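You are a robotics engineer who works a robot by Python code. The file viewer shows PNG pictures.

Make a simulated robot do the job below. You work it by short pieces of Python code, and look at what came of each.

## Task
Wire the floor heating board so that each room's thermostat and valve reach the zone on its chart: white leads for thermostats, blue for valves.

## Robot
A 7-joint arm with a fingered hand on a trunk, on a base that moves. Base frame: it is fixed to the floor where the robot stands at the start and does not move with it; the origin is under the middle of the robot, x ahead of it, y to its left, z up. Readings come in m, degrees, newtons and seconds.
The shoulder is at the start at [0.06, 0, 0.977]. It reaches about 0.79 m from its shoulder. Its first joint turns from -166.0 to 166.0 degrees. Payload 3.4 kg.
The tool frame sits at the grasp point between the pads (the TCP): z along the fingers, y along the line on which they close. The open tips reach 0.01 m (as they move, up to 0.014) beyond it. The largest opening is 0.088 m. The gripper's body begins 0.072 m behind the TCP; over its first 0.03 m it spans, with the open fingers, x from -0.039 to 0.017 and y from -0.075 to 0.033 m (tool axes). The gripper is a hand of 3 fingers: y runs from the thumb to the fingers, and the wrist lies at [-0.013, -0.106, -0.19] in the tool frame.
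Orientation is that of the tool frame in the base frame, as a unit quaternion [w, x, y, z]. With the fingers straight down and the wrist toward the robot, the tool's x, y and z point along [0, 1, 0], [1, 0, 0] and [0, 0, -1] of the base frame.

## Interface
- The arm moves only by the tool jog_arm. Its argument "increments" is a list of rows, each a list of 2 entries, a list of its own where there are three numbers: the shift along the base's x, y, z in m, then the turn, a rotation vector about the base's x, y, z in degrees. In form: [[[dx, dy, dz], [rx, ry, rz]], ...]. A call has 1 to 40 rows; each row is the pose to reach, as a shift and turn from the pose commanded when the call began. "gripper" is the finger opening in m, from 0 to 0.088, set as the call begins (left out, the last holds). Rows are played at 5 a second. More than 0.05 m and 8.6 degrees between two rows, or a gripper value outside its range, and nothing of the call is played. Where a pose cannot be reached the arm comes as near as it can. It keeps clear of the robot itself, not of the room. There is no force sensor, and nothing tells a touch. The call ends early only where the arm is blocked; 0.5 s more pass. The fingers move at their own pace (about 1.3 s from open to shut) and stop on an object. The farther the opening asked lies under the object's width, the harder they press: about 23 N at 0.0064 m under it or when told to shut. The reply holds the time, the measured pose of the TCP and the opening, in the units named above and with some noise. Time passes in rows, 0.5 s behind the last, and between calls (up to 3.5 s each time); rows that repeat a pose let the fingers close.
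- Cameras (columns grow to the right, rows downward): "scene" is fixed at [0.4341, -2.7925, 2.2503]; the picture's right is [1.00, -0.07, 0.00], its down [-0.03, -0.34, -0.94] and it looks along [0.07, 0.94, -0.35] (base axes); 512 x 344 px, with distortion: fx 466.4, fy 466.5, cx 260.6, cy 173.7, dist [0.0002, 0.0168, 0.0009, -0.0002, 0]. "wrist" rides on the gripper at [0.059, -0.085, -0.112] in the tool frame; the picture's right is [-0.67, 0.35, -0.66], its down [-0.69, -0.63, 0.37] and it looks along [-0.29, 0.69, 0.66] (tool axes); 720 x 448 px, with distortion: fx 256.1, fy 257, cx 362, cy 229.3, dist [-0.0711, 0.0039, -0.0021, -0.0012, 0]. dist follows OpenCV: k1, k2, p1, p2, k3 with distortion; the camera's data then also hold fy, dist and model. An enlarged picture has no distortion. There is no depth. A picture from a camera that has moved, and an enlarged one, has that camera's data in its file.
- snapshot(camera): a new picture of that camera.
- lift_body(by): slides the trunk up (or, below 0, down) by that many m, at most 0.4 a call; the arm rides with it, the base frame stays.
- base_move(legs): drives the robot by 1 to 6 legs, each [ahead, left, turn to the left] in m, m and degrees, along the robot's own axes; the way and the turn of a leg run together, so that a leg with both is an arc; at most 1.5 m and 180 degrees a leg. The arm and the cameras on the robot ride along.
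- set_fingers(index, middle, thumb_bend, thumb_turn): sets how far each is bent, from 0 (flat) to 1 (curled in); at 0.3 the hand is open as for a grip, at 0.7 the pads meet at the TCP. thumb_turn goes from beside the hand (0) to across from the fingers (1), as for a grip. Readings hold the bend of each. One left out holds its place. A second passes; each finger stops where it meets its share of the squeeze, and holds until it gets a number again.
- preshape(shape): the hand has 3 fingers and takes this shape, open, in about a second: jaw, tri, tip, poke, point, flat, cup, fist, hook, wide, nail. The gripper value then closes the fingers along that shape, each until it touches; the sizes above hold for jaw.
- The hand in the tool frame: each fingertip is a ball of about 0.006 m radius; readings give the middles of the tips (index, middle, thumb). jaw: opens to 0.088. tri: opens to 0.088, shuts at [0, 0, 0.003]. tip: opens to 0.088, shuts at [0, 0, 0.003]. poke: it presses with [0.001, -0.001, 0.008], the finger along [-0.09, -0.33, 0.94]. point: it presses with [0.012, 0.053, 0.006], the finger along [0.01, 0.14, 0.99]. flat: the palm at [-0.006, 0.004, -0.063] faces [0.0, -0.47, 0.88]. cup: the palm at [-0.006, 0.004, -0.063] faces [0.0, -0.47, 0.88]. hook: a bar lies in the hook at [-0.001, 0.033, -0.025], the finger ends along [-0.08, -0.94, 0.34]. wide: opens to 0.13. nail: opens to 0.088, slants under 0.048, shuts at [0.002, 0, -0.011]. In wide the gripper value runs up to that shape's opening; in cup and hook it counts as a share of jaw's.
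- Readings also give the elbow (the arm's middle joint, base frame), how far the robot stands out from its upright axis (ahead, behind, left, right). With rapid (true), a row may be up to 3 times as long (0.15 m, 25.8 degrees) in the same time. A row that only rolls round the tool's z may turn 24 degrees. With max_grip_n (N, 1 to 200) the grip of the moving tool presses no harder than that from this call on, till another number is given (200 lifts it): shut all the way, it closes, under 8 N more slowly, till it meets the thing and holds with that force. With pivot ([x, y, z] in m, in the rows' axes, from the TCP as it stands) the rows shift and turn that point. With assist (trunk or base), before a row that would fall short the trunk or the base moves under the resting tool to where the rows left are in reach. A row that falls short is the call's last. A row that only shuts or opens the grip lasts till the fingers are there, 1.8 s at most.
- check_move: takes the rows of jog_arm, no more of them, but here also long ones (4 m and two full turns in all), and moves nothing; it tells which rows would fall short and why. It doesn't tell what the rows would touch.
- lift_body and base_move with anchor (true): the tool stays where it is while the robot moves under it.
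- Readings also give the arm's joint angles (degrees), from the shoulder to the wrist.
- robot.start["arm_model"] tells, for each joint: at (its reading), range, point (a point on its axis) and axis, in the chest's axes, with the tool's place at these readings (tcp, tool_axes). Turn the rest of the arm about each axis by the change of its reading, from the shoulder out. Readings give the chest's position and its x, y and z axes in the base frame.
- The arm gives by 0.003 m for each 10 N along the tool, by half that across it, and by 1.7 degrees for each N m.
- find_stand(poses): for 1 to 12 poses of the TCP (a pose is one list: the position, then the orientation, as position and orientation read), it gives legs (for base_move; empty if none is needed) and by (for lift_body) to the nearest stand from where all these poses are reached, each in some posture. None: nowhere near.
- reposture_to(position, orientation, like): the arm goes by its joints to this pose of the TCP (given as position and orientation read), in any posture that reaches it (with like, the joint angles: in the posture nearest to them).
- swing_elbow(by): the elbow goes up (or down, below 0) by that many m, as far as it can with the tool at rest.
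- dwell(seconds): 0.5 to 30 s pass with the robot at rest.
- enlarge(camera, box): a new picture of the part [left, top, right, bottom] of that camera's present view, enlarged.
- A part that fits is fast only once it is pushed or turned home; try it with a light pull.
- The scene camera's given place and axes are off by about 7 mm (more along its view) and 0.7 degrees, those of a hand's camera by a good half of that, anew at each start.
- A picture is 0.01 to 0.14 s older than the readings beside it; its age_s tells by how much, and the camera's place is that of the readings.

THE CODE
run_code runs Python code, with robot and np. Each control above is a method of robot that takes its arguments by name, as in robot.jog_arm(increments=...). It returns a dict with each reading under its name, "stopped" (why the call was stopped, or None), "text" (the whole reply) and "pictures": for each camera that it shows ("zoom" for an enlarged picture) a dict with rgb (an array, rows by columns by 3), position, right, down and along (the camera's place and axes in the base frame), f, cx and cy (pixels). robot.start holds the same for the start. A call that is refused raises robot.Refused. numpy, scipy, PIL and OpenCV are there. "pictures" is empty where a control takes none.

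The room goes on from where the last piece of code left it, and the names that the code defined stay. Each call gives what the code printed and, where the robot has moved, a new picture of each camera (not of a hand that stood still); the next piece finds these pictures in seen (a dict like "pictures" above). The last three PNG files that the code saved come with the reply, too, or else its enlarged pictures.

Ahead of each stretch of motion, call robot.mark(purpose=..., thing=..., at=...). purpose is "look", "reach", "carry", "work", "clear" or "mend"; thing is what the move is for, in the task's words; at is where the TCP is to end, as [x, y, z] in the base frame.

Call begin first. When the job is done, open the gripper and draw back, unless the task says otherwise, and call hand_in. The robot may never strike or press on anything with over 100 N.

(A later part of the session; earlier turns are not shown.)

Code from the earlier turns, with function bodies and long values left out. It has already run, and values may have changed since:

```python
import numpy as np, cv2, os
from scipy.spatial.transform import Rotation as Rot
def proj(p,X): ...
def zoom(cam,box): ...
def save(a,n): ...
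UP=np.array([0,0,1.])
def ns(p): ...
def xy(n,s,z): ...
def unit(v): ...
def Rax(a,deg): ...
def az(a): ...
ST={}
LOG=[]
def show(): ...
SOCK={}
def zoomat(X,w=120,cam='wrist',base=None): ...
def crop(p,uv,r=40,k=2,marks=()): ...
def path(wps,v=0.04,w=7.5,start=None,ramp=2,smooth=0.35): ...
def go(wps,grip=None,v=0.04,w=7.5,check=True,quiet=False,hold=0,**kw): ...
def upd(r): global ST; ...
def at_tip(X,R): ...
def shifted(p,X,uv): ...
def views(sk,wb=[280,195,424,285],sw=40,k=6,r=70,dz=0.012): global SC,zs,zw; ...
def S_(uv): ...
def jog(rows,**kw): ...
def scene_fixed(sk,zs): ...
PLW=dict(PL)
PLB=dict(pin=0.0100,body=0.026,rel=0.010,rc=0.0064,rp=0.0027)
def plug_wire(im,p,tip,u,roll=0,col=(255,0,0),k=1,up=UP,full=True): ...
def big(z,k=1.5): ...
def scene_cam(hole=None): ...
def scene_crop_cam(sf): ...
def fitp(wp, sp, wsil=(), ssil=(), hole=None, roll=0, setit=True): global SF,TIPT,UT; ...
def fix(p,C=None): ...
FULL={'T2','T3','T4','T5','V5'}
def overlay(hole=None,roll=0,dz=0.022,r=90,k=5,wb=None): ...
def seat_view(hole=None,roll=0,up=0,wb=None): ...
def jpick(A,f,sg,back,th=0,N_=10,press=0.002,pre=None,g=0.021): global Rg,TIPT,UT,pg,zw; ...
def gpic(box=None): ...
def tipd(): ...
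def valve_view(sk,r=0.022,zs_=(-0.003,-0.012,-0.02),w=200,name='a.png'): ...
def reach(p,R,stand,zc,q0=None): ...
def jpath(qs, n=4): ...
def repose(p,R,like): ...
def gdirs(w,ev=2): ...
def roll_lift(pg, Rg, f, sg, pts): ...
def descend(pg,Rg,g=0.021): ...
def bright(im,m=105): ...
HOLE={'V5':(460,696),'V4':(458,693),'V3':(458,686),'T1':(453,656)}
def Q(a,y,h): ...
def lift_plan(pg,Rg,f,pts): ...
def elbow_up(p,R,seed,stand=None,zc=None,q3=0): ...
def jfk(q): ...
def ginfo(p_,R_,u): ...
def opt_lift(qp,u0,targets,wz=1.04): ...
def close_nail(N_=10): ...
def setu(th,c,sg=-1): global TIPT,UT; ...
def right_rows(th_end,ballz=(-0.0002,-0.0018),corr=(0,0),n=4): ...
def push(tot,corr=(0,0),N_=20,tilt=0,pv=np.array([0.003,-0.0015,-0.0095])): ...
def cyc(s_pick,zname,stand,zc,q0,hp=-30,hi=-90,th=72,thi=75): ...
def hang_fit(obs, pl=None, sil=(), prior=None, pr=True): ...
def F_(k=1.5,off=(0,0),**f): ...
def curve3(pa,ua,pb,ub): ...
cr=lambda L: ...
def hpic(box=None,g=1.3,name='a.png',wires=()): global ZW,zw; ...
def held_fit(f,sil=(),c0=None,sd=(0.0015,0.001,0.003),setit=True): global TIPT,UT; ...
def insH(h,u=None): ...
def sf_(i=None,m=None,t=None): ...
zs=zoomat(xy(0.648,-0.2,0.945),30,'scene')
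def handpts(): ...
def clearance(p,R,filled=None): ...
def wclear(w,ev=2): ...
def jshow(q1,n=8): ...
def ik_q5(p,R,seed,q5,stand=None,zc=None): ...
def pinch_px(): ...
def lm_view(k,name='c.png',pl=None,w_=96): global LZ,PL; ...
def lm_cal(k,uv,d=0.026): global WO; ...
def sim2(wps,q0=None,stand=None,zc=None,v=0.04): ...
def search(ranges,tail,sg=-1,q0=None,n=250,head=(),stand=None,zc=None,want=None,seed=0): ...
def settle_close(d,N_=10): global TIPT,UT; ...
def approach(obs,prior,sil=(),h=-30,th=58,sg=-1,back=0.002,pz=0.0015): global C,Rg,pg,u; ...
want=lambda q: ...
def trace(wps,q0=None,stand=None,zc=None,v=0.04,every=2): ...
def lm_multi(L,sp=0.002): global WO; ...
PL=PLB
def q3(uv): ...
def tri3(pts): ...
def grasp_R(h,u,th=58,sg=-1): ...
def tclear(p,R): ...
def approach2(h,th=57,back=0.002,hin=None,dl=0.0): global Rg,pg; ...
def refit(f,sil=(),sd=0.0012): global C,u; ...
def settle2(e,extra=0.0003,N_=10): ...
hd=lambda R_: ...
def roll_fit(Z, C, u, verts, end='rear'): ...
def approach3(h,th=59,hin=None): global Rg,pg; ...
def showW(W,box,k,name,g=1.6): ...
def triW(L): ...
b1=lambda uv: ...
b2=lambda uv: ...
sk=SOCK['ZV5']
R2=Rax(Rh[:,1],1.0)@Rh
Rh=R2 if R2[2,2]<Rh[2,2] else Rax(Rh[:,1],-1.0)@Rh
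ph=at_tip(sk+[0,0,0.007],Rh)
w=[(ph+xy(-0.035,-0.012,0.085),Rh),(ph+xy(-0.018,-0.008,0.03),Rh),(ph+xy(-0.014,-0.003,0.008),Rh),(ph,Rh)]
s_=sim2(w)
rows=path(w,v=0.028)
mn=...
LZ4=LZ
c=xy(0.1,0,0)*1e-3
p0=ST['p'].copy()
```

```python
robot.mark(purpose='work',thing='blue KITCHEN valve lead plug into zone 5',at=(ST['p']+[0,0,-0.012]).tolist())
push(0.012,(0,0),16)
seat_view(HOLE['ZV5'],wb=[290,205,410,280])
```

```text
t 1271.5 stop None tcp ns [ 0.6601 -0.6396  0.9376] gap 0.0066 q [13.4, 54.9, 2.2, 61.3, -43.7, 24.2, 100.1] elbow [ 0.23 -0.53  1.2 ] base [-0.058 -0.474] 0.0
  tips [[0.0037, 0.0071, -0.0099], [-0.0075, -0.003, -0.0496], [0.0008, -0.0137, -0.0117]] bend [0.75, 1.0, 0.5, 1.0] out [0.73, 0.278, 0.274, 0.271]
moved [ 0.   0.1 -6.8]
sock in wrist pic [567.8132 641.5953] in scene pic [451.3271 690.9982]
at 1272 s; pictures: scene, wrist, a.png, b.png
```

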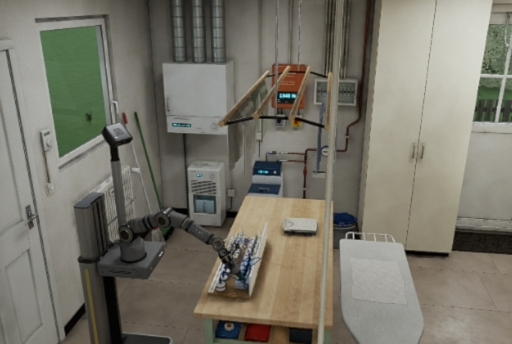

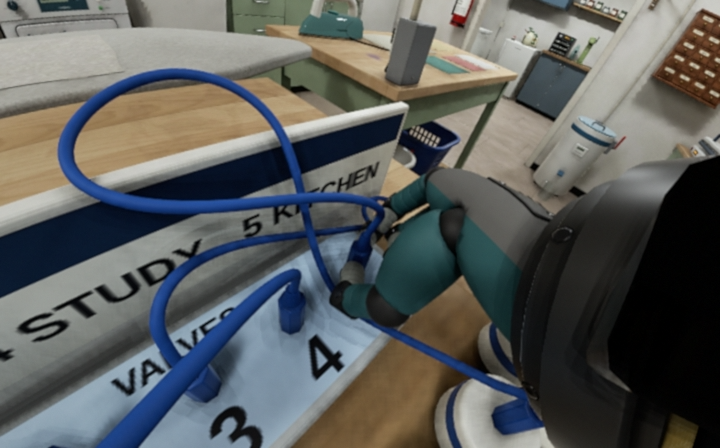

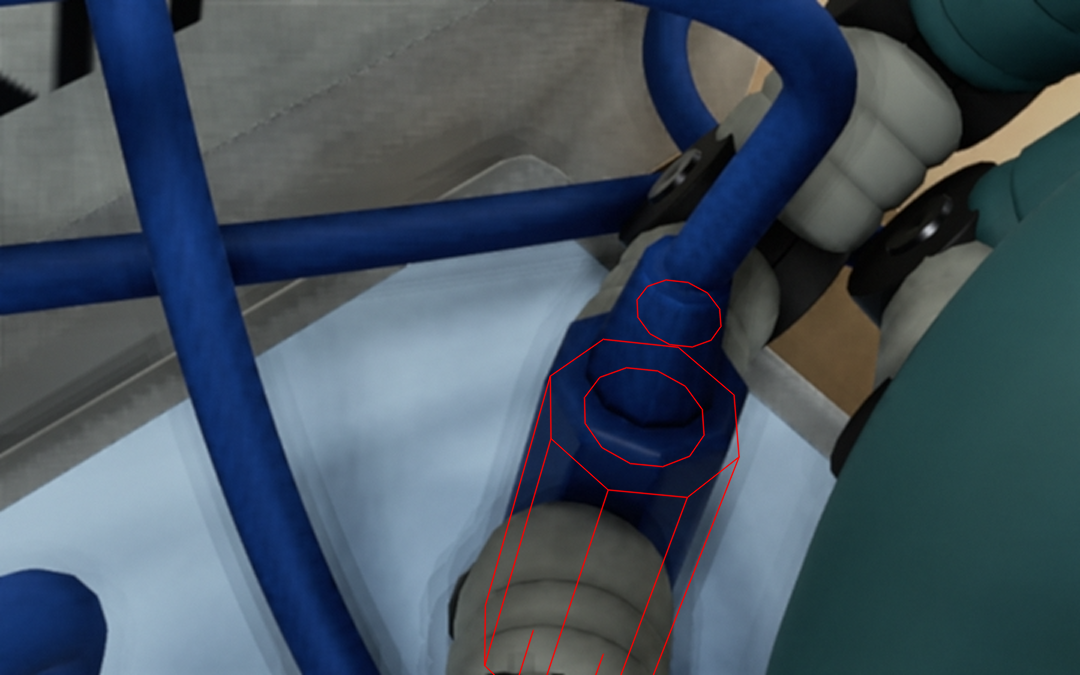

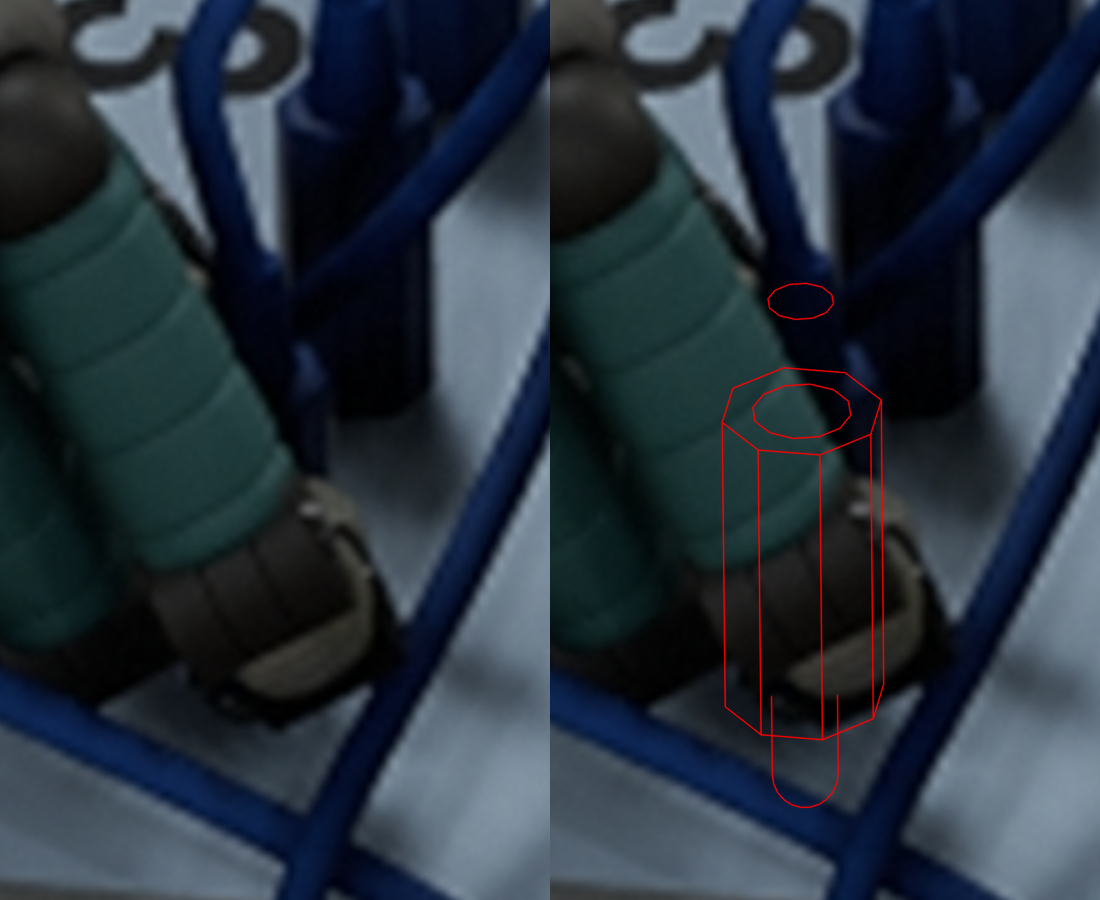

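```python
print(PL, sk, ns(sk))
for t in ST['fingertips'] if 'fingertips' in ST else []: print(t)
print([k for k in ST.keys()])
print(ST['R'].round(3))
```

```text
{'pin': 0.0098, 'body': 0.026, 'rel': 0.01, 'rc': 0.0064, 'rp': 0.0026} [ 0.5048 -0.7626  0.9301] [ 0.6545 -0.6387  0.9301]
[0.0037, 0.0071, -0.0099]
[-0.0075, -0.003, -0.0496]
[0.0008, -0.0137, -0.0117]
['stopped', 'time_s', 'position', 'orientation', 'finger_gap', 'shape', 'bend', 'fingertips', 'joint angles', 'elbow', "joints allow a turn about the tool's z of", 'trunk travel left (down, up)', 'robot x, y, heading', 'stands out', 'chest position', 'chest axes', 'pr', 'Rr', 'p', 'R', 'w']
[[ 0.836  0.17   0.521]
 [ 0.145 -0.985  0.09 ]
 [ 0.529  0.    -0.849]]
at 1272 s; pictures: none, as the robot has not moved
```

```python
for t in ST['fingertips']:
    w_=ST['p']+ST['R']@np.array(t); print((ns(w_-sk)*1e3).round(1))
print((ns(ST['pr']-sk)*1e3).round(1) if np.shape(ST['pr'])==(3,) else ST['pr'])
print(LOG[-5:] if isinstance(LOG,list) else LOG)
z=zoom('wrist',[300,200,420,330])
save(big(z),'a.png')
```

```text
[190, 190, 179]],

       [[165, 162, 153],
        [164, 161, 152],
        [164, 161, 152],
        ...,
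        [192, 191, 182],
        [190, 189, 179],
        [189, 188, 177]],

       ...,

       [[ 68,  69,  64],
        [ 64,  64,  60],
        [ 64,  65,  61],
        ...,
        [  4,   4,   3],
        [  3,   3,   2],
        [  3,   4,   3]],

       [[ 66,  67,  62],
        [ 66,  66,  62],
        [ 67,  67,  64],
        ...,
        [  3,   4,   3],
        [  4,   4,   3],
        [  4,   4,   4]],

       [[ 67,  68,  64],
        [ 68,  68,  65],
        [ 74,  73,  70],
        ...,
        [  3,   4,   2],
        [  4,   4,   4],
        [  3,   2,   3]]], shape=(448, 720, 3), dtype=uint8)}}, {'stopped': None, 'time_s': 1269.1, 'position': [0.5102, -0.7641, 0.9526], 'orientation': [-0.024, 0.959, 0.081, 0.271], 'finger_gap': 0.0066, 'shape': 'nail', 'bend': [0.74, 1.0, 0.5, 1.0], 'fingertips': [[0.0028, 0.0074, -0.0104], [-0.0075, -0.003, -0.0496], [0.0008, -0.0137, -0.0117]], 'joint angles': [14.2, 53.2, 4.0, 61.3, -43.2, 26.4, 98.3], 'elbow': [0.1099, -0.559, 1.2058], "joints allow a turn about the tool's z of": [30.0, -100.0], 'trunk travel left (down, up)': [-0.55, 0.04], 'robot x, y, heading': [-0.1564, -0.4507, -12.2], 'stands out': [0.728, 0.278, 0.274, 0.271], 'chest position': [-0.1546, -0.4484, 1.0766], 'chest axes': [[0.9769, -0.2137, 0.0], [0.2137, 0.9769, -0.0003], [0.0, 0.0003, 1.0]], 'pr': array([ 0.5102, -0.7641,  0.9526]), 'Rr': array([[ 0.84  ,  0.1683,  0.5158],
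       [ 0.1423, -0.9857,  0.0899],
       [ 0.5235, -0.0021, -0.852 ]]), 'p': array([ 0.5095, -0.7636,  0.9523]), 'R': array([[ 0.8393,  0.1679,  0.5171],
       [ 0.142 , -0.9858,  0.0896],
       [ 0.5248, -0.0017, -0.8513]]), 'w': {'position': array([ 0.4868, -0.682 ,  1.0784]), 'right': array([-0.8429, -0.4966,  0.207 ]), 'down': array([-0.4922,  0.5564, -0.6695]), 'along': array([ 0.2173, -0.6662, -0.7134]), 'f': 256.1, 'cx': 362.0, 'cy': 229.3, 'fy': 257.0, 'dist': array([-0.0711,  0.0039, -0.0021, -0.0012,  0.    ]), 'model': 'radial', 'age_s': 0.032, 'rgb': array([[[163, 161, 156],
        [165, 163, 158],
        [163, 162, 156],
        ...,
        [200, 199, 194],
        [201, 200, 195],
        [202, 201, 197]],

       [[162, 161, 156],
        [162, 162, 156],
        [162, 161, 155],
        ...,
        [200, 200, 194],
        [200, 199, 194],
        [201, 200, 197]],

       [[161, 161, 155],
        [163, 162, 157],
        [163, 162, 156],
        ...,
        [200, 200, 194],
        [200, 199, 194],
        [199, 199, 195]],

       ...,

       [[ 65,  68,  65],
        [ 67,  70,  67],
        [ 69,  71,  69],
        ...,
        [  5,   4,   4],
        [  3,   3,   2],
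        [  4,   3,   3]],

       [[ 67,  69,  67],
        [ 69,  71,  69],
        [ 73,  75,  74],
        ...,
        [  5,   4,   4],
        [  4,   4,   4],
        [  4,   3,   3]],

       [[ 69,  71,  70],
        [ 73,  74,  73],
        [ 75,  77,  77],
        ...,
        [  3,   3,   2],
        [  3,   3,   3],
        [  3,   3,   3]]], shape=(448, 720, 3), dtype=uint8)}}, {'stopped': None, 'time_s': 1270.3, 'position': [0.5099, -0.7645, 0.9436], 'orientation': [-0.024, 0.959, 0.081, 0.272], 'finger_gap': 0.0071, 'shape': 'nail', 'bend': [0.74, 1.0, 0.5, 1.0], 'fingertips': [[0.0028, 0.0074, -0.0104], [-0.0075, -0.003, -0.0496], [0.0008, -0.0137, -0.0117]], 'joint angles': [13.9, 54.3, 3.2, 61.2, -43.4, 25.4, 99.1], 'elbow': [0.1138, -0.5613, 1.2005], "joints allow a turn about the tool's z of": [30.0, -100.0], 'trunk travel left (down, up)': [-0.55, 0.04], 'robot x, y, heading': [-0.1563, -0.4507, -12.2], 'stands out': [0.729, 0.278, 0.274, 0.271], 'chest position': [-0.1549, -0.4482, 1.0766], 'chest axes': [[0.9769, -0.2137, 0.0003], [0.2137, 0.9769, -0.0004], [-0.0002, 0.0004, 1.0]], 'pr': array([ 0.5099, -0.7645,  0.9436]), 'Rr': array([[ 0.839 ,  0.1683,  0.5174],
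       [ 0.1422, -0.9857,  0.09  ],
       [ 0.5252, -0.002 , -0.851 ]]), 'p': array([ 0.5099, -0.7646,  0.9443]), 'R': array([[ 0.8385,  0.1703,  0.5176],
       [ 0.1444, -0.9854,  0.0902],
       [ 0.5254, -0.0009, -0.8508]]), 'w': {'position': array([ 0.4869, -0.683 ,  1.0704]), 'right': array([-0.8419, -0.4985,  0.2066]), 'down': array([-0.4929,  0.5547, -0.6703]), 'along': array([ 0.2196, -0.6661, -0.7127]), 'f': 256.1, 'cx': 362.0, 'cy': 229.3, 'fy': 257.0, 'dist': array([-0.0711,  0.0039, -0.0021, -0.0012,  0.    ]), 'model': 'radial', 'age_s': 0.043, 'rgb': array([[[164, 163, 156],
        [165, 163, 157],
        [165, 164, 157],
        ...,
        [202, 203, 199],
        [203, 204, 200],
        [204, 204, 199]],

       [[164, 162, 156],
        [166, 164, 158],
        [163, 161, 156],
        ...,
        [204, 205, 201],
        [203, 204, 200],
        [203, 203, 199]],

       [[165, 162, 158],
        [165, 163, 158],
        [164, 162, 157],
        ...,
        [203, 204, 200],
        [203, 203, 199],
        [204, 204, 200]],

       ...,

       [[120, 131, 138],
        [127, 140, 148],
        [138, 153, 163],
        ...,
        [  3,   3,   3],
        [  4,   4,   3],
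        [  3,   3,   2]],

       [[139, 155, 164],
        [145, 161, 173],
        [147, 165, 177],
        ...,
        [  4,   3,   3],
        [  4,   3,   3],
        [  3,   2,   2]],

       [[148, 167, 179],
        [150, 169, 182],
        [149, 168, 182],
        ...,
        [  3,   3,   2],
        [  4,   4,   4],
        [  4,   4,   4]]], shape=(448, 720, 3), dtype=uint8)}}, {'stopped': None, 'time_s': 1271.5, 'position': [0.5104, -0.7639, 0.938], 'orientation': [-0.022, 0.958, 0.082, 0.273], 'finger_gap': 0.0066, 'shape': 'nail', 'bend': [0.75, 1.0, 0.5, 1.0], 'fingertips': [[0.0037, 0.0071, -0.0099], [-0.0075, -0.003, -0.0496], [0.0008, -0.0137, -0.0117]], 'joint angles': [13.4, 54.9, 2.2, 61.3, -43.7, 24.2, 100.1], 'elbow': [0.1134, -0.5633, 1.1992], "joints allow a turn about the tool's z of": [30.0, -100.0], 'trunk travel left (down, up)': [-0.55, 0.04], 'robot x, y, heading': [-0.1563, -0.4507, -12.2], 'stands out': [0.73, 0.278, 0.274, 0.271], 'chest position': [-0.1552, -0.4484, 1.0759], 'chest axes': [[0.9769, -0.2137, 0.0013], [0.2137, 0.9769, -0.0008], [-0.0011, 0.001, 1.0]], 'pr': array([ 0.5104, -0.7639,  0.938 ]), 'Rr': array([[ 0.8374,  0.1692,  0.5197],
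       [ 0.1452, -0.9856,  0.087 ],
       [ 0.5269,  0.0026, -0.8499]]), 'p': array([ 0.51  , -0.7646,  0.9376]), 'R': array([[ 0.8364,  0.1703,  0.521 ],
       [ 0.1446, -0.9854,  0.0898],
       [ 0.5287,  0.0002, -0.8488]]), 'w': {'position': array([ 0.4865, -0.6829,  1.0635]), 'right': array([-0.8428, -0.4984,  0.2035]), 'down': array([-0.4902,  0.5544, -0.6725]), 'along': array([ 0.2224, -0.6665, -0.7116]), 'f': 256.1, 'cx': 362.0, 'cy': 229.3, 'fy': 257.0, 'dist': array([-0.0711,  0.0039, -0.0021, -0.0012,  0.    ]), 'model': 'radial', 'age_s': 0.013, 'rgb': array([[[165, 165, 159],
        [165, 164, 158],
        [166, 164, 158],
        ...,
        [204, 205, 199],
        [204, 204, 199],
        [202, 204, 198]],

       [[164, 164, 157],
        [164, 164, 157],
        [165, 163, 157],
        ...,
        [205, 205, 200],
        [203, 205, 199],
        [202, 203, 197]],

       [[164, 164, 158],
        [164, 164, 157],
        [165, 164, 157],
        ...,
        [204, 204, 200],
        [204, 205, 200],
        [204, 205, 199]],

       ...,

       [[144, 165, 180],
        [143, 163, 178],
        [143, 164, 177],
        ...,
        [  3,   4,   3],
        [  3,   4,   3],
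        [  3,   3,   3]],

       [[142, 164, 178],
        [144, 165, 178],
        [142, 163, 177],
        ...,
        [  3,   4,   3],
        [  4,   4,   4],
        [  4,   3,   3]],

       [[143, 165, 179],
        [141, 162, 177],
        [143, 163, 177],
        ...,
        [  4,   4,   4],
        [  2,   1,   2],
        [  3,   2,   3]]], shape=(448, 720, 3), dtype=uint8)}}]
at 1272 s; pictures: a.png
```

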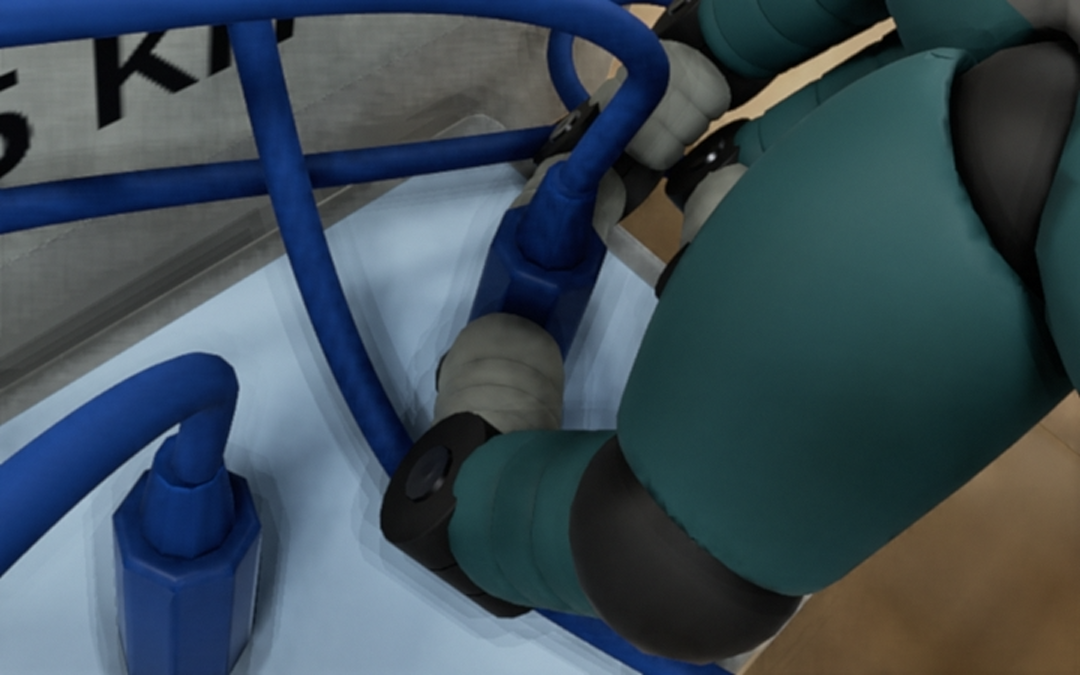

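```python
push(0.004,(0,0),18)
seat_view(HOLE['ZV5'],wb=[290,205,410,280])
```

```text
t 1272.6 stop None tcp ns [ 0.6595 -0.6388  0.9339] gap 0.0063 q [13.1, 55.4, 1.9, 61.2, -43.8, 23.9, 100.5] elbow [ 0.23 -0.53  1.2 ] base [-0.058 -0.474] 0.0
  tips [[0.0032, 0.0074, -0.0095], [-0.0075, -0.003, -0.0496], [0.0008, -0.0137, -0.0117]] bend [0.75, 1.0, 0.5, 1.0] out [0.729, 0.278, 0.274, 0.271]
moved [-0.5  0.8 -3.6]
sock in wrist pic [580.1752 601.9905] in scene pic [451.3271 690.9982]
at 1273 s; pictures: scene, wrist, a.png, b.png
```

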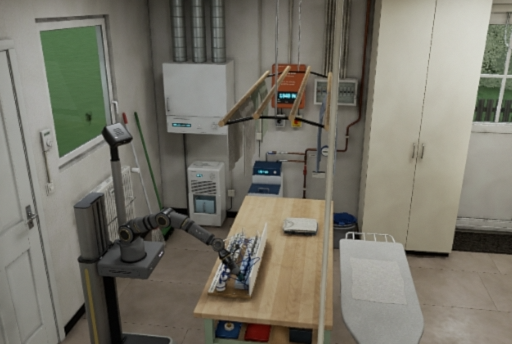

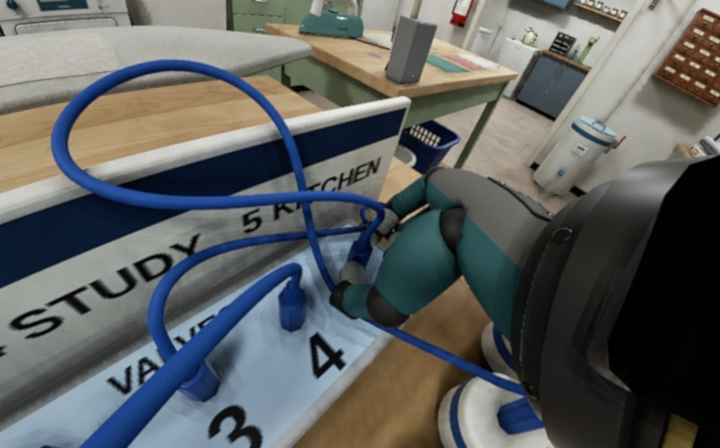

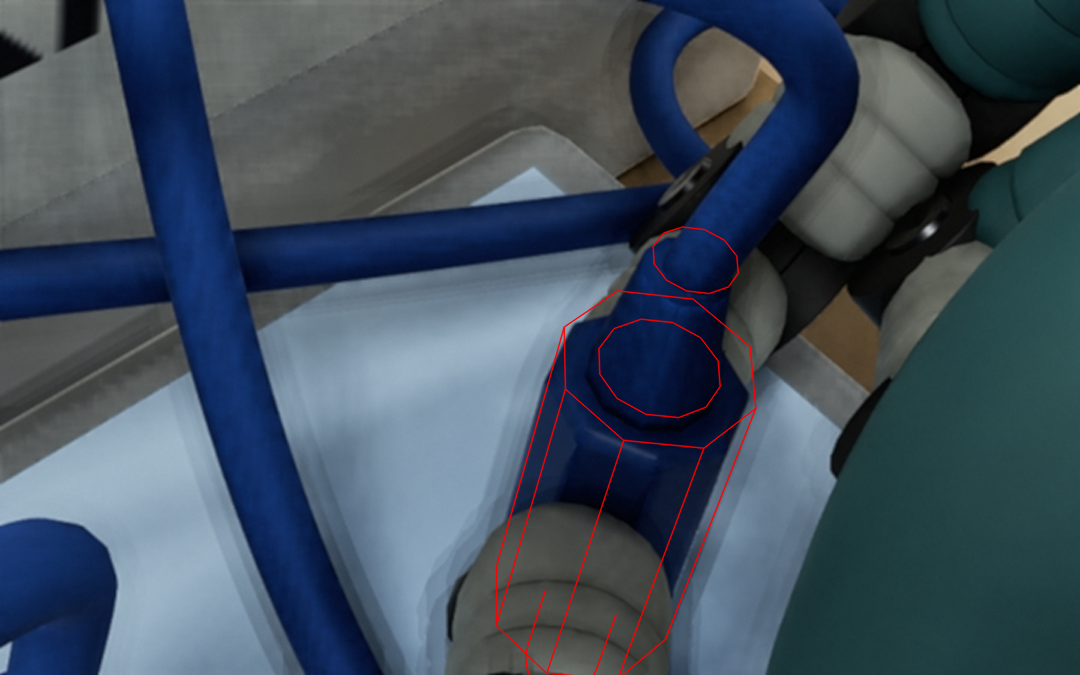

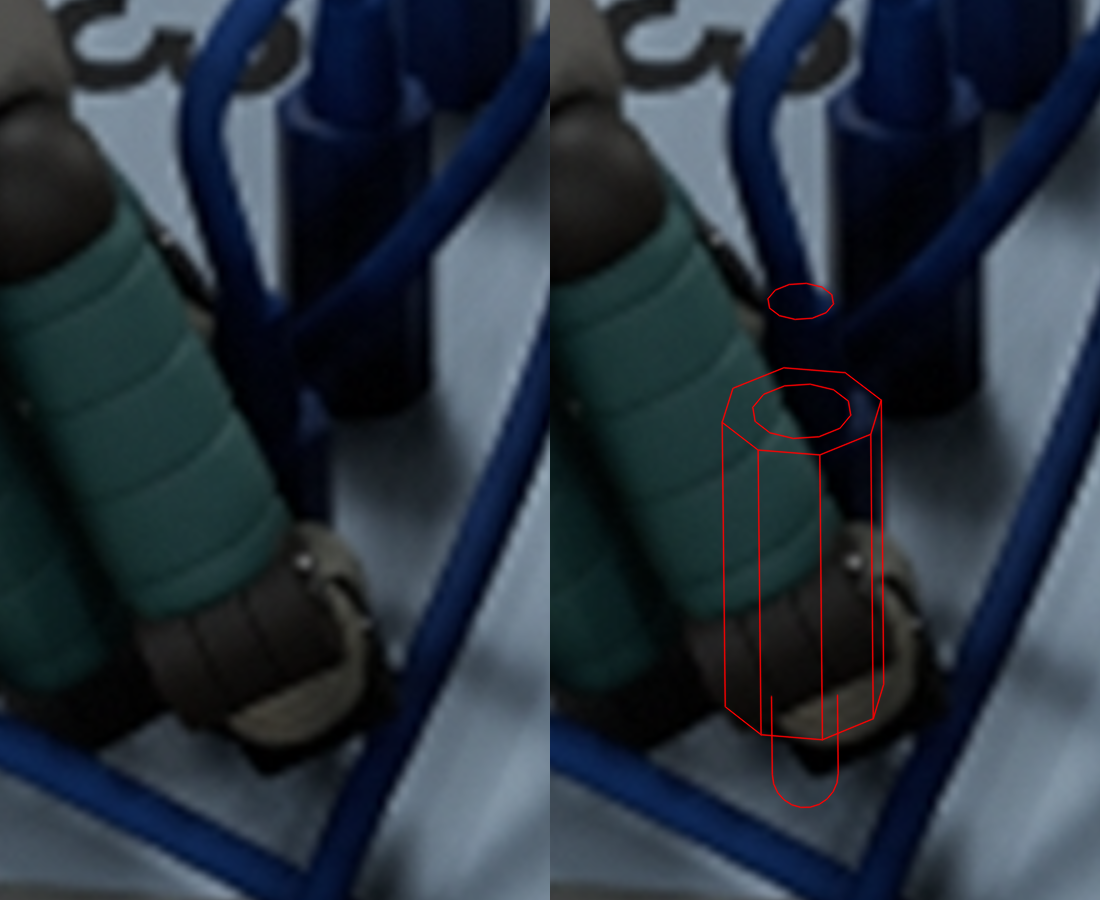

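```python
print(SC)
sf=scene_cam(HOLE['ZV5']); im=crop(zs,*SC); cam=scene_crop_cam(sf)
im2=im.copy()
for k_ in ('ZV5','ZV4','ZV3'):
    plug_wire(im2,cam,SOCK[k_]-[0,0,PL['pin']],-UP,0)
save(np.hstack([im[:,300:750],im2[:,300:750]]),'a.png')
```

```text
(array([262., 179.]), 90, 5)
at 1273 s; pictures: a.png
```

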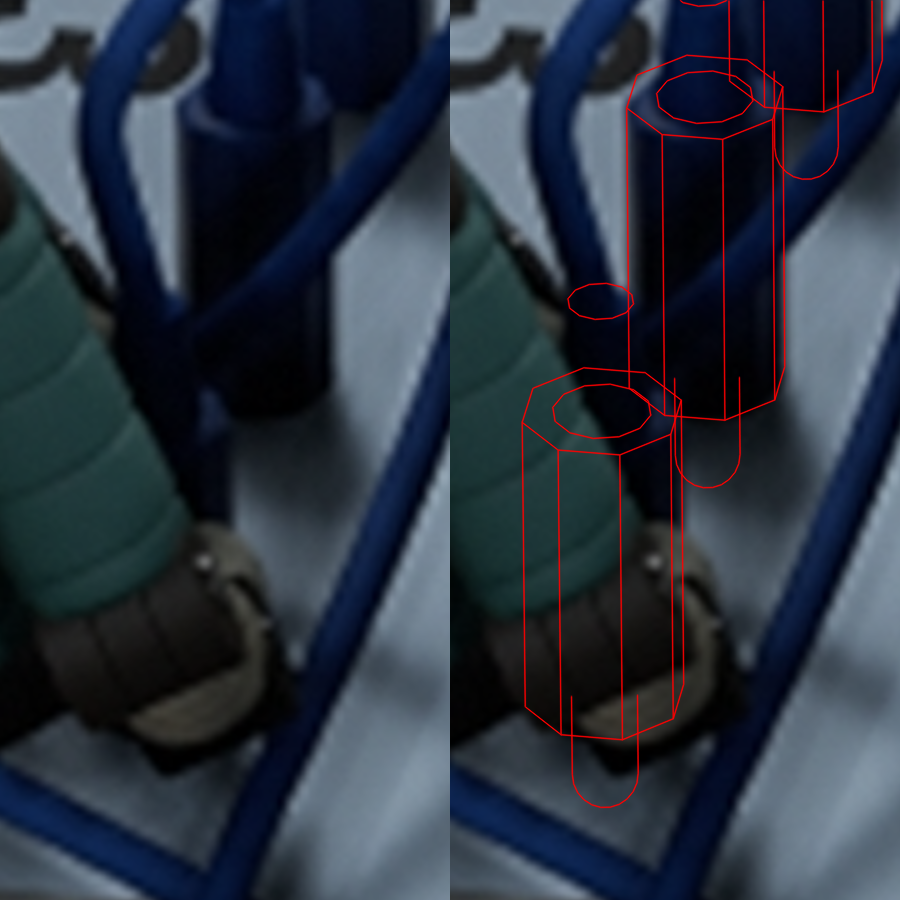

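```python
FULL.add('ZV5')
print(ns(az(-25)), ns(az(-30)))
z=zoomat(xy(0.62,-0.62,0.99),110,'scene'); save(cv2.resize(z['rgb'],None,fx=2.2,fy=2.2,interpolation=cv2.INTER_CUBIC),'a.png')
z2=zoom('wrist',[180,100,540,400]); save(big(z2),'b.png')
```

```text
[-0.9063 -0.4226  0.    ] [-0.866 -0.5    0.   ]
at 1273 s; pictures: a.png, b.png
```

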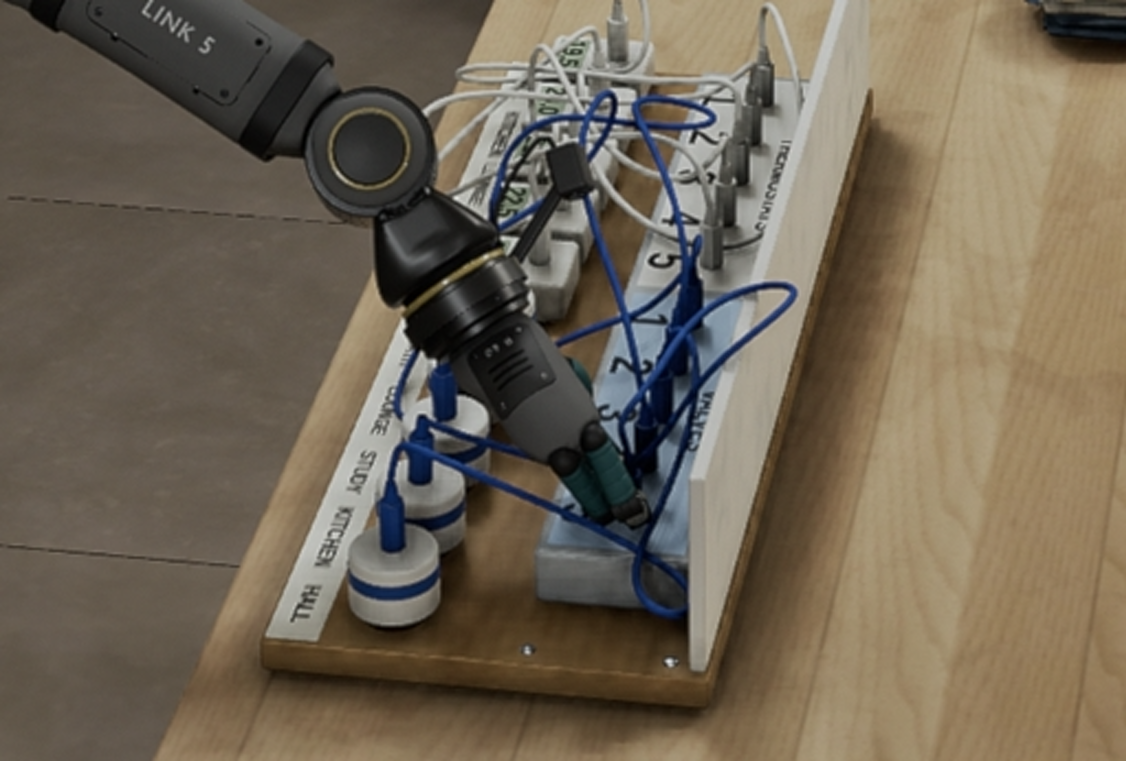

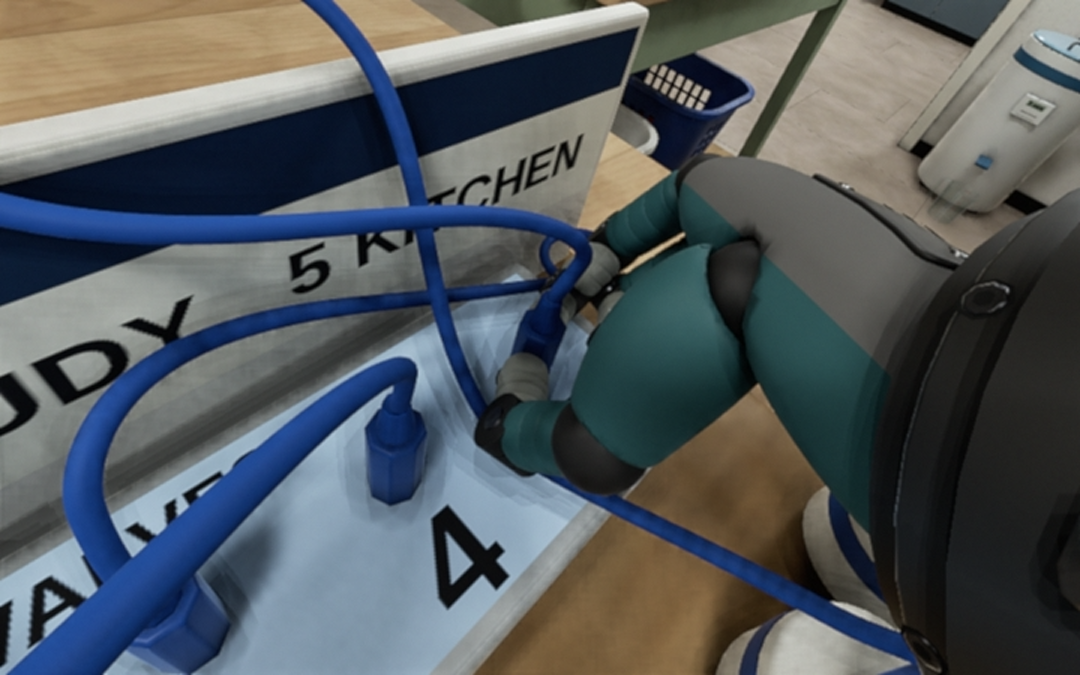

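```python
p0=ST['p'].copy();R_=ST['R'].copy()
end=xy(0.585,-0.685,1.085)
robot.mark(purpose='clear',thing='blue KITCHEN valve lead plug in zone 5',at=end.tolist())
off=np.array([0,0,0.005])
wps=[(p0+az(-25)*0.017+[0,0,0.023],R_),(p0+az(-30)*0.05+[0,0,0.085],R_),(end,R_)]
print(sim2(wps))
rows=[[[0,0,0.0035],[0,0,0]],[[0,0,0.005],[0,0,0]],[[0,0,0.005],[0,0,0]]]+[[(np.array(a)+off).tolist(),b] for a,b in path(wps,v=0.03)]
c=robot.check_move(increments=rows);print(c['text'][:200],len(rows))
if c['text'].startswith('every row is in reach'):
    upd(robot.jog_arm(increments=rows,gripper=0.021));show()
z=zoomat(xy(0.62,-0.62,0.99),110,'scene'); save(cv2.resize(z['rgb'],None,fx=2.2,fy=2.2,interpolation=cv2.INTER_CUBIC),'a.png')
```

```text
{'q': [29.0, 30.0, 14.0, 76.0, -33.0, 32.0, 81.0], 'err': np.float64(0.0), 'margin': 59, 'jump': 6, 'travel': 110}
every row is in reach
fingertips at the last pose, as now bent (base frame): [[0.427, -0.801, 1.093], [0.397, -0.797, 1.121], [0.421, -0.782, 1.094]] 11
t 1275.4 stop None tcp ns [ 0.5861 -0.6855  1.0827] gap 0.0225 q [30.2, 30.6, 15.4, 75.1, -33.6, 32.5, 80.2] elbow [ 0.15 -0.54  1.29] base [-0.058 -0.474] 0.0
  tips [[0.0021, 0.0173, -0.0103], [-0.008, -0.0033, -0.0388], [0.0017, -0.0175, -0.0107]] bend [0.71, 0.93, 0.5, 1.0] out [0.657, 0.278, 0.274, 0.271]
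at 1275 s; pictures: scene, wrist, a.png
```

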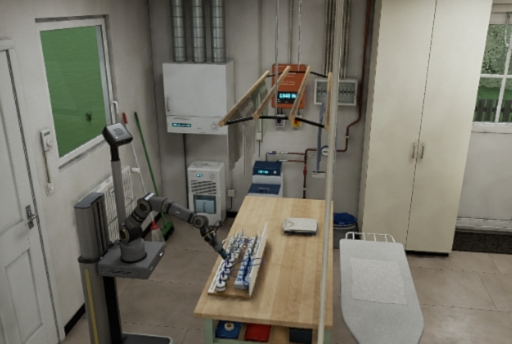

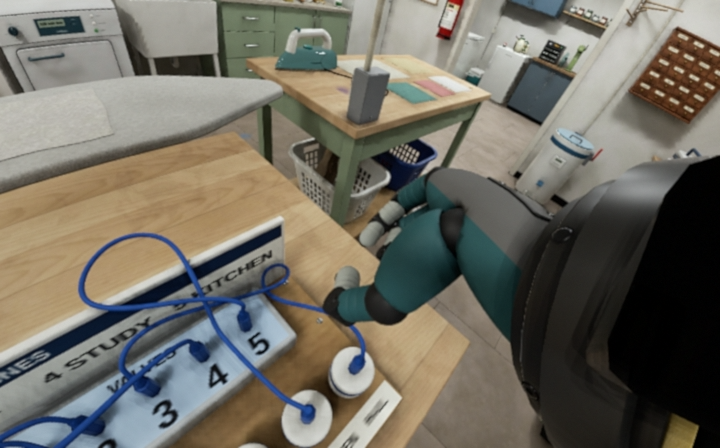

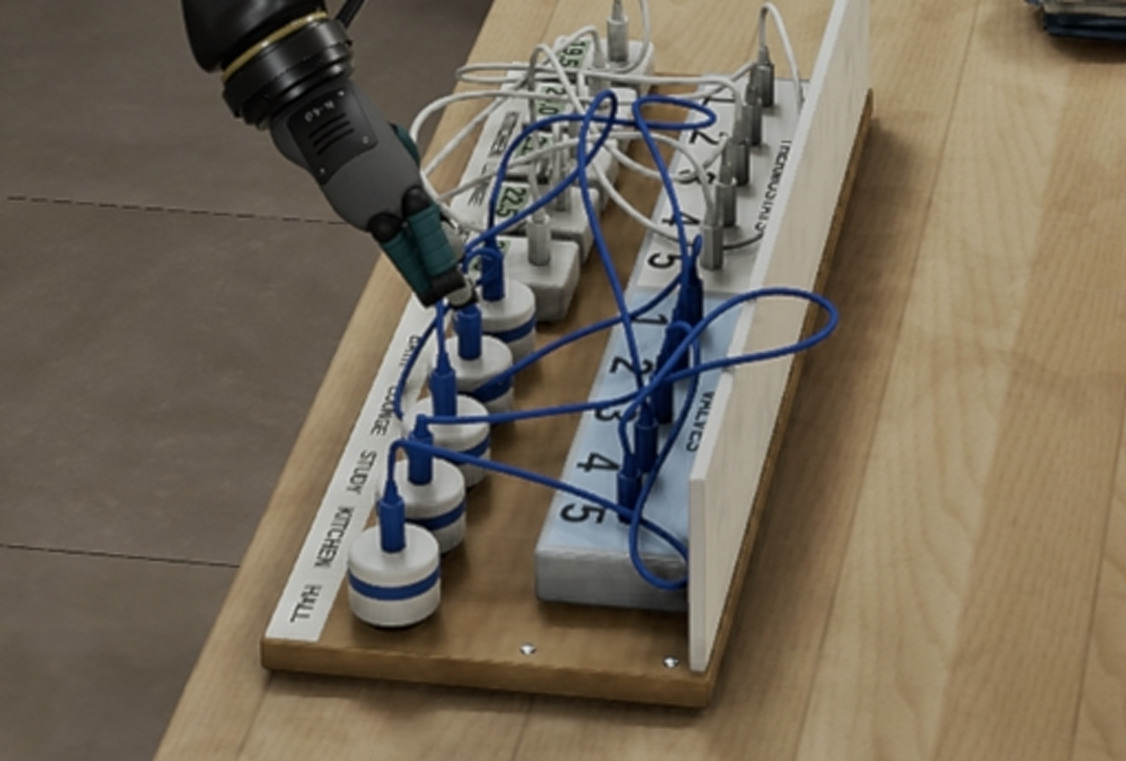

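```python
WO=0
def seat_tile(key,r=62,k=3.2):
    global PL,zs,SC
    PL=PLW if 'T' in key else PLB
    s_=SOCK[key];dz=0.022
    zs=zoomat(s_+[0,0,dz],40,'scene');c=proj(fix(zs),s_+[0,0,dz])[0].round()
    SC=(c,90,5)
    sf=shifted(fix(zs),s_,np.array(S_(HOLE[key])))[0] if key in HOLE else scene_fixed(s_,zs)
    im=crop(zs,*SC);im=np.clip((im/255.)**0.7*255,0,255).astype(np.uint8)
    im2=plug_wire(im.copy(),scene_crop_cam(sf),s_-[0,0,PL['pin']],-UP,0)
    t=np.hstack([im[200:830,330:580],im2[200:830,330:580]]);cv2.putText(t,key,(5,30),0,1,(255,255,0),2)
    return t
T_=[seat_tile(k_) for k_ in ('ZV1','ZV2','ZV3','ZV4','ZV5')]
save(np.hstack(T_[:3]),'a.png');save(np.hstack(T_[3:]),'b.png')
z2=zoom('wrist',[60,270,300,448]); save(big(z2),'c.png')
```

```text
at 1275 s; pictures: a.png, b.png, c.png
```

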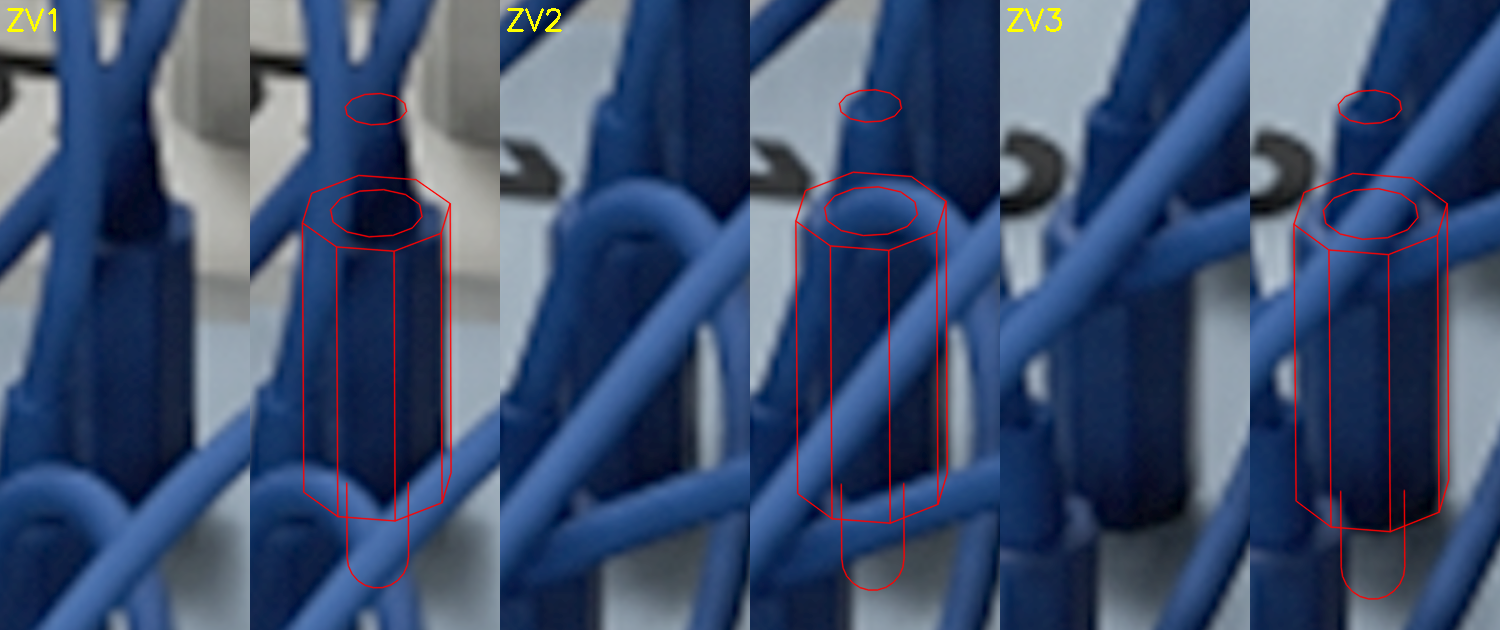

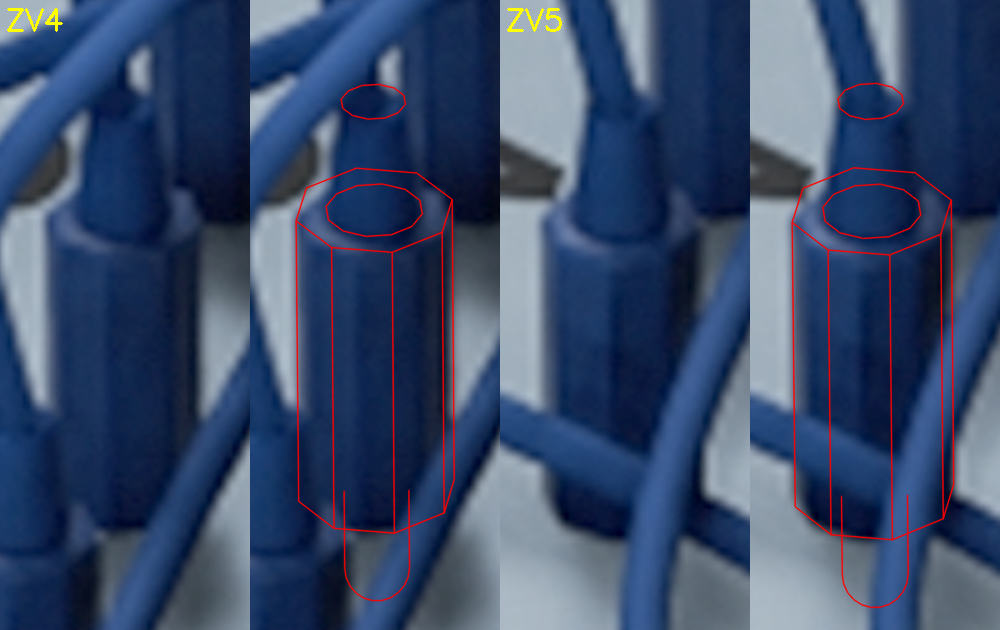

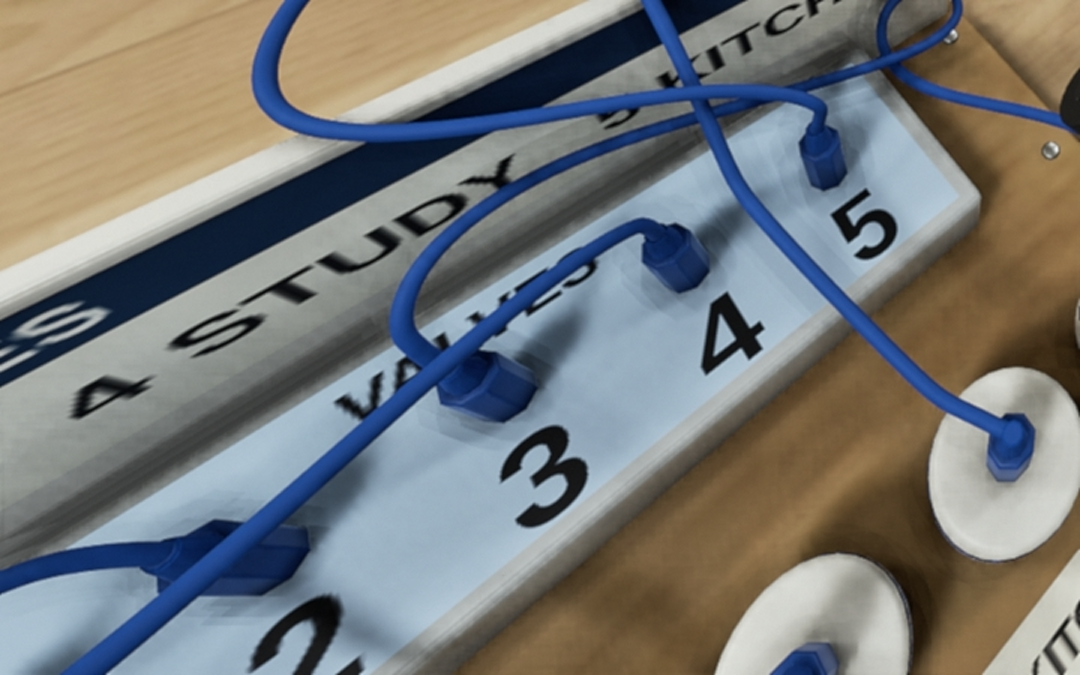

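```python
for nm,keys in (('a.png',['V%d'%i for i in range(1,6)]),('b.png',['T%d'%i for i in range(1,6)]),('c.png',['ZT%d'%i for i in range(1,6)])):
    T_=[seat_tile(k_) for k_ in keys]
    top=np.hstack(T_[:3]);bot=np.hstack(T_[3:]+[np.zeros_like(T_[0])])
    save(np.vstack([top,bot]),nm)
```

```text
at 1275 s; pictures: a.png, b.png, c.png
```

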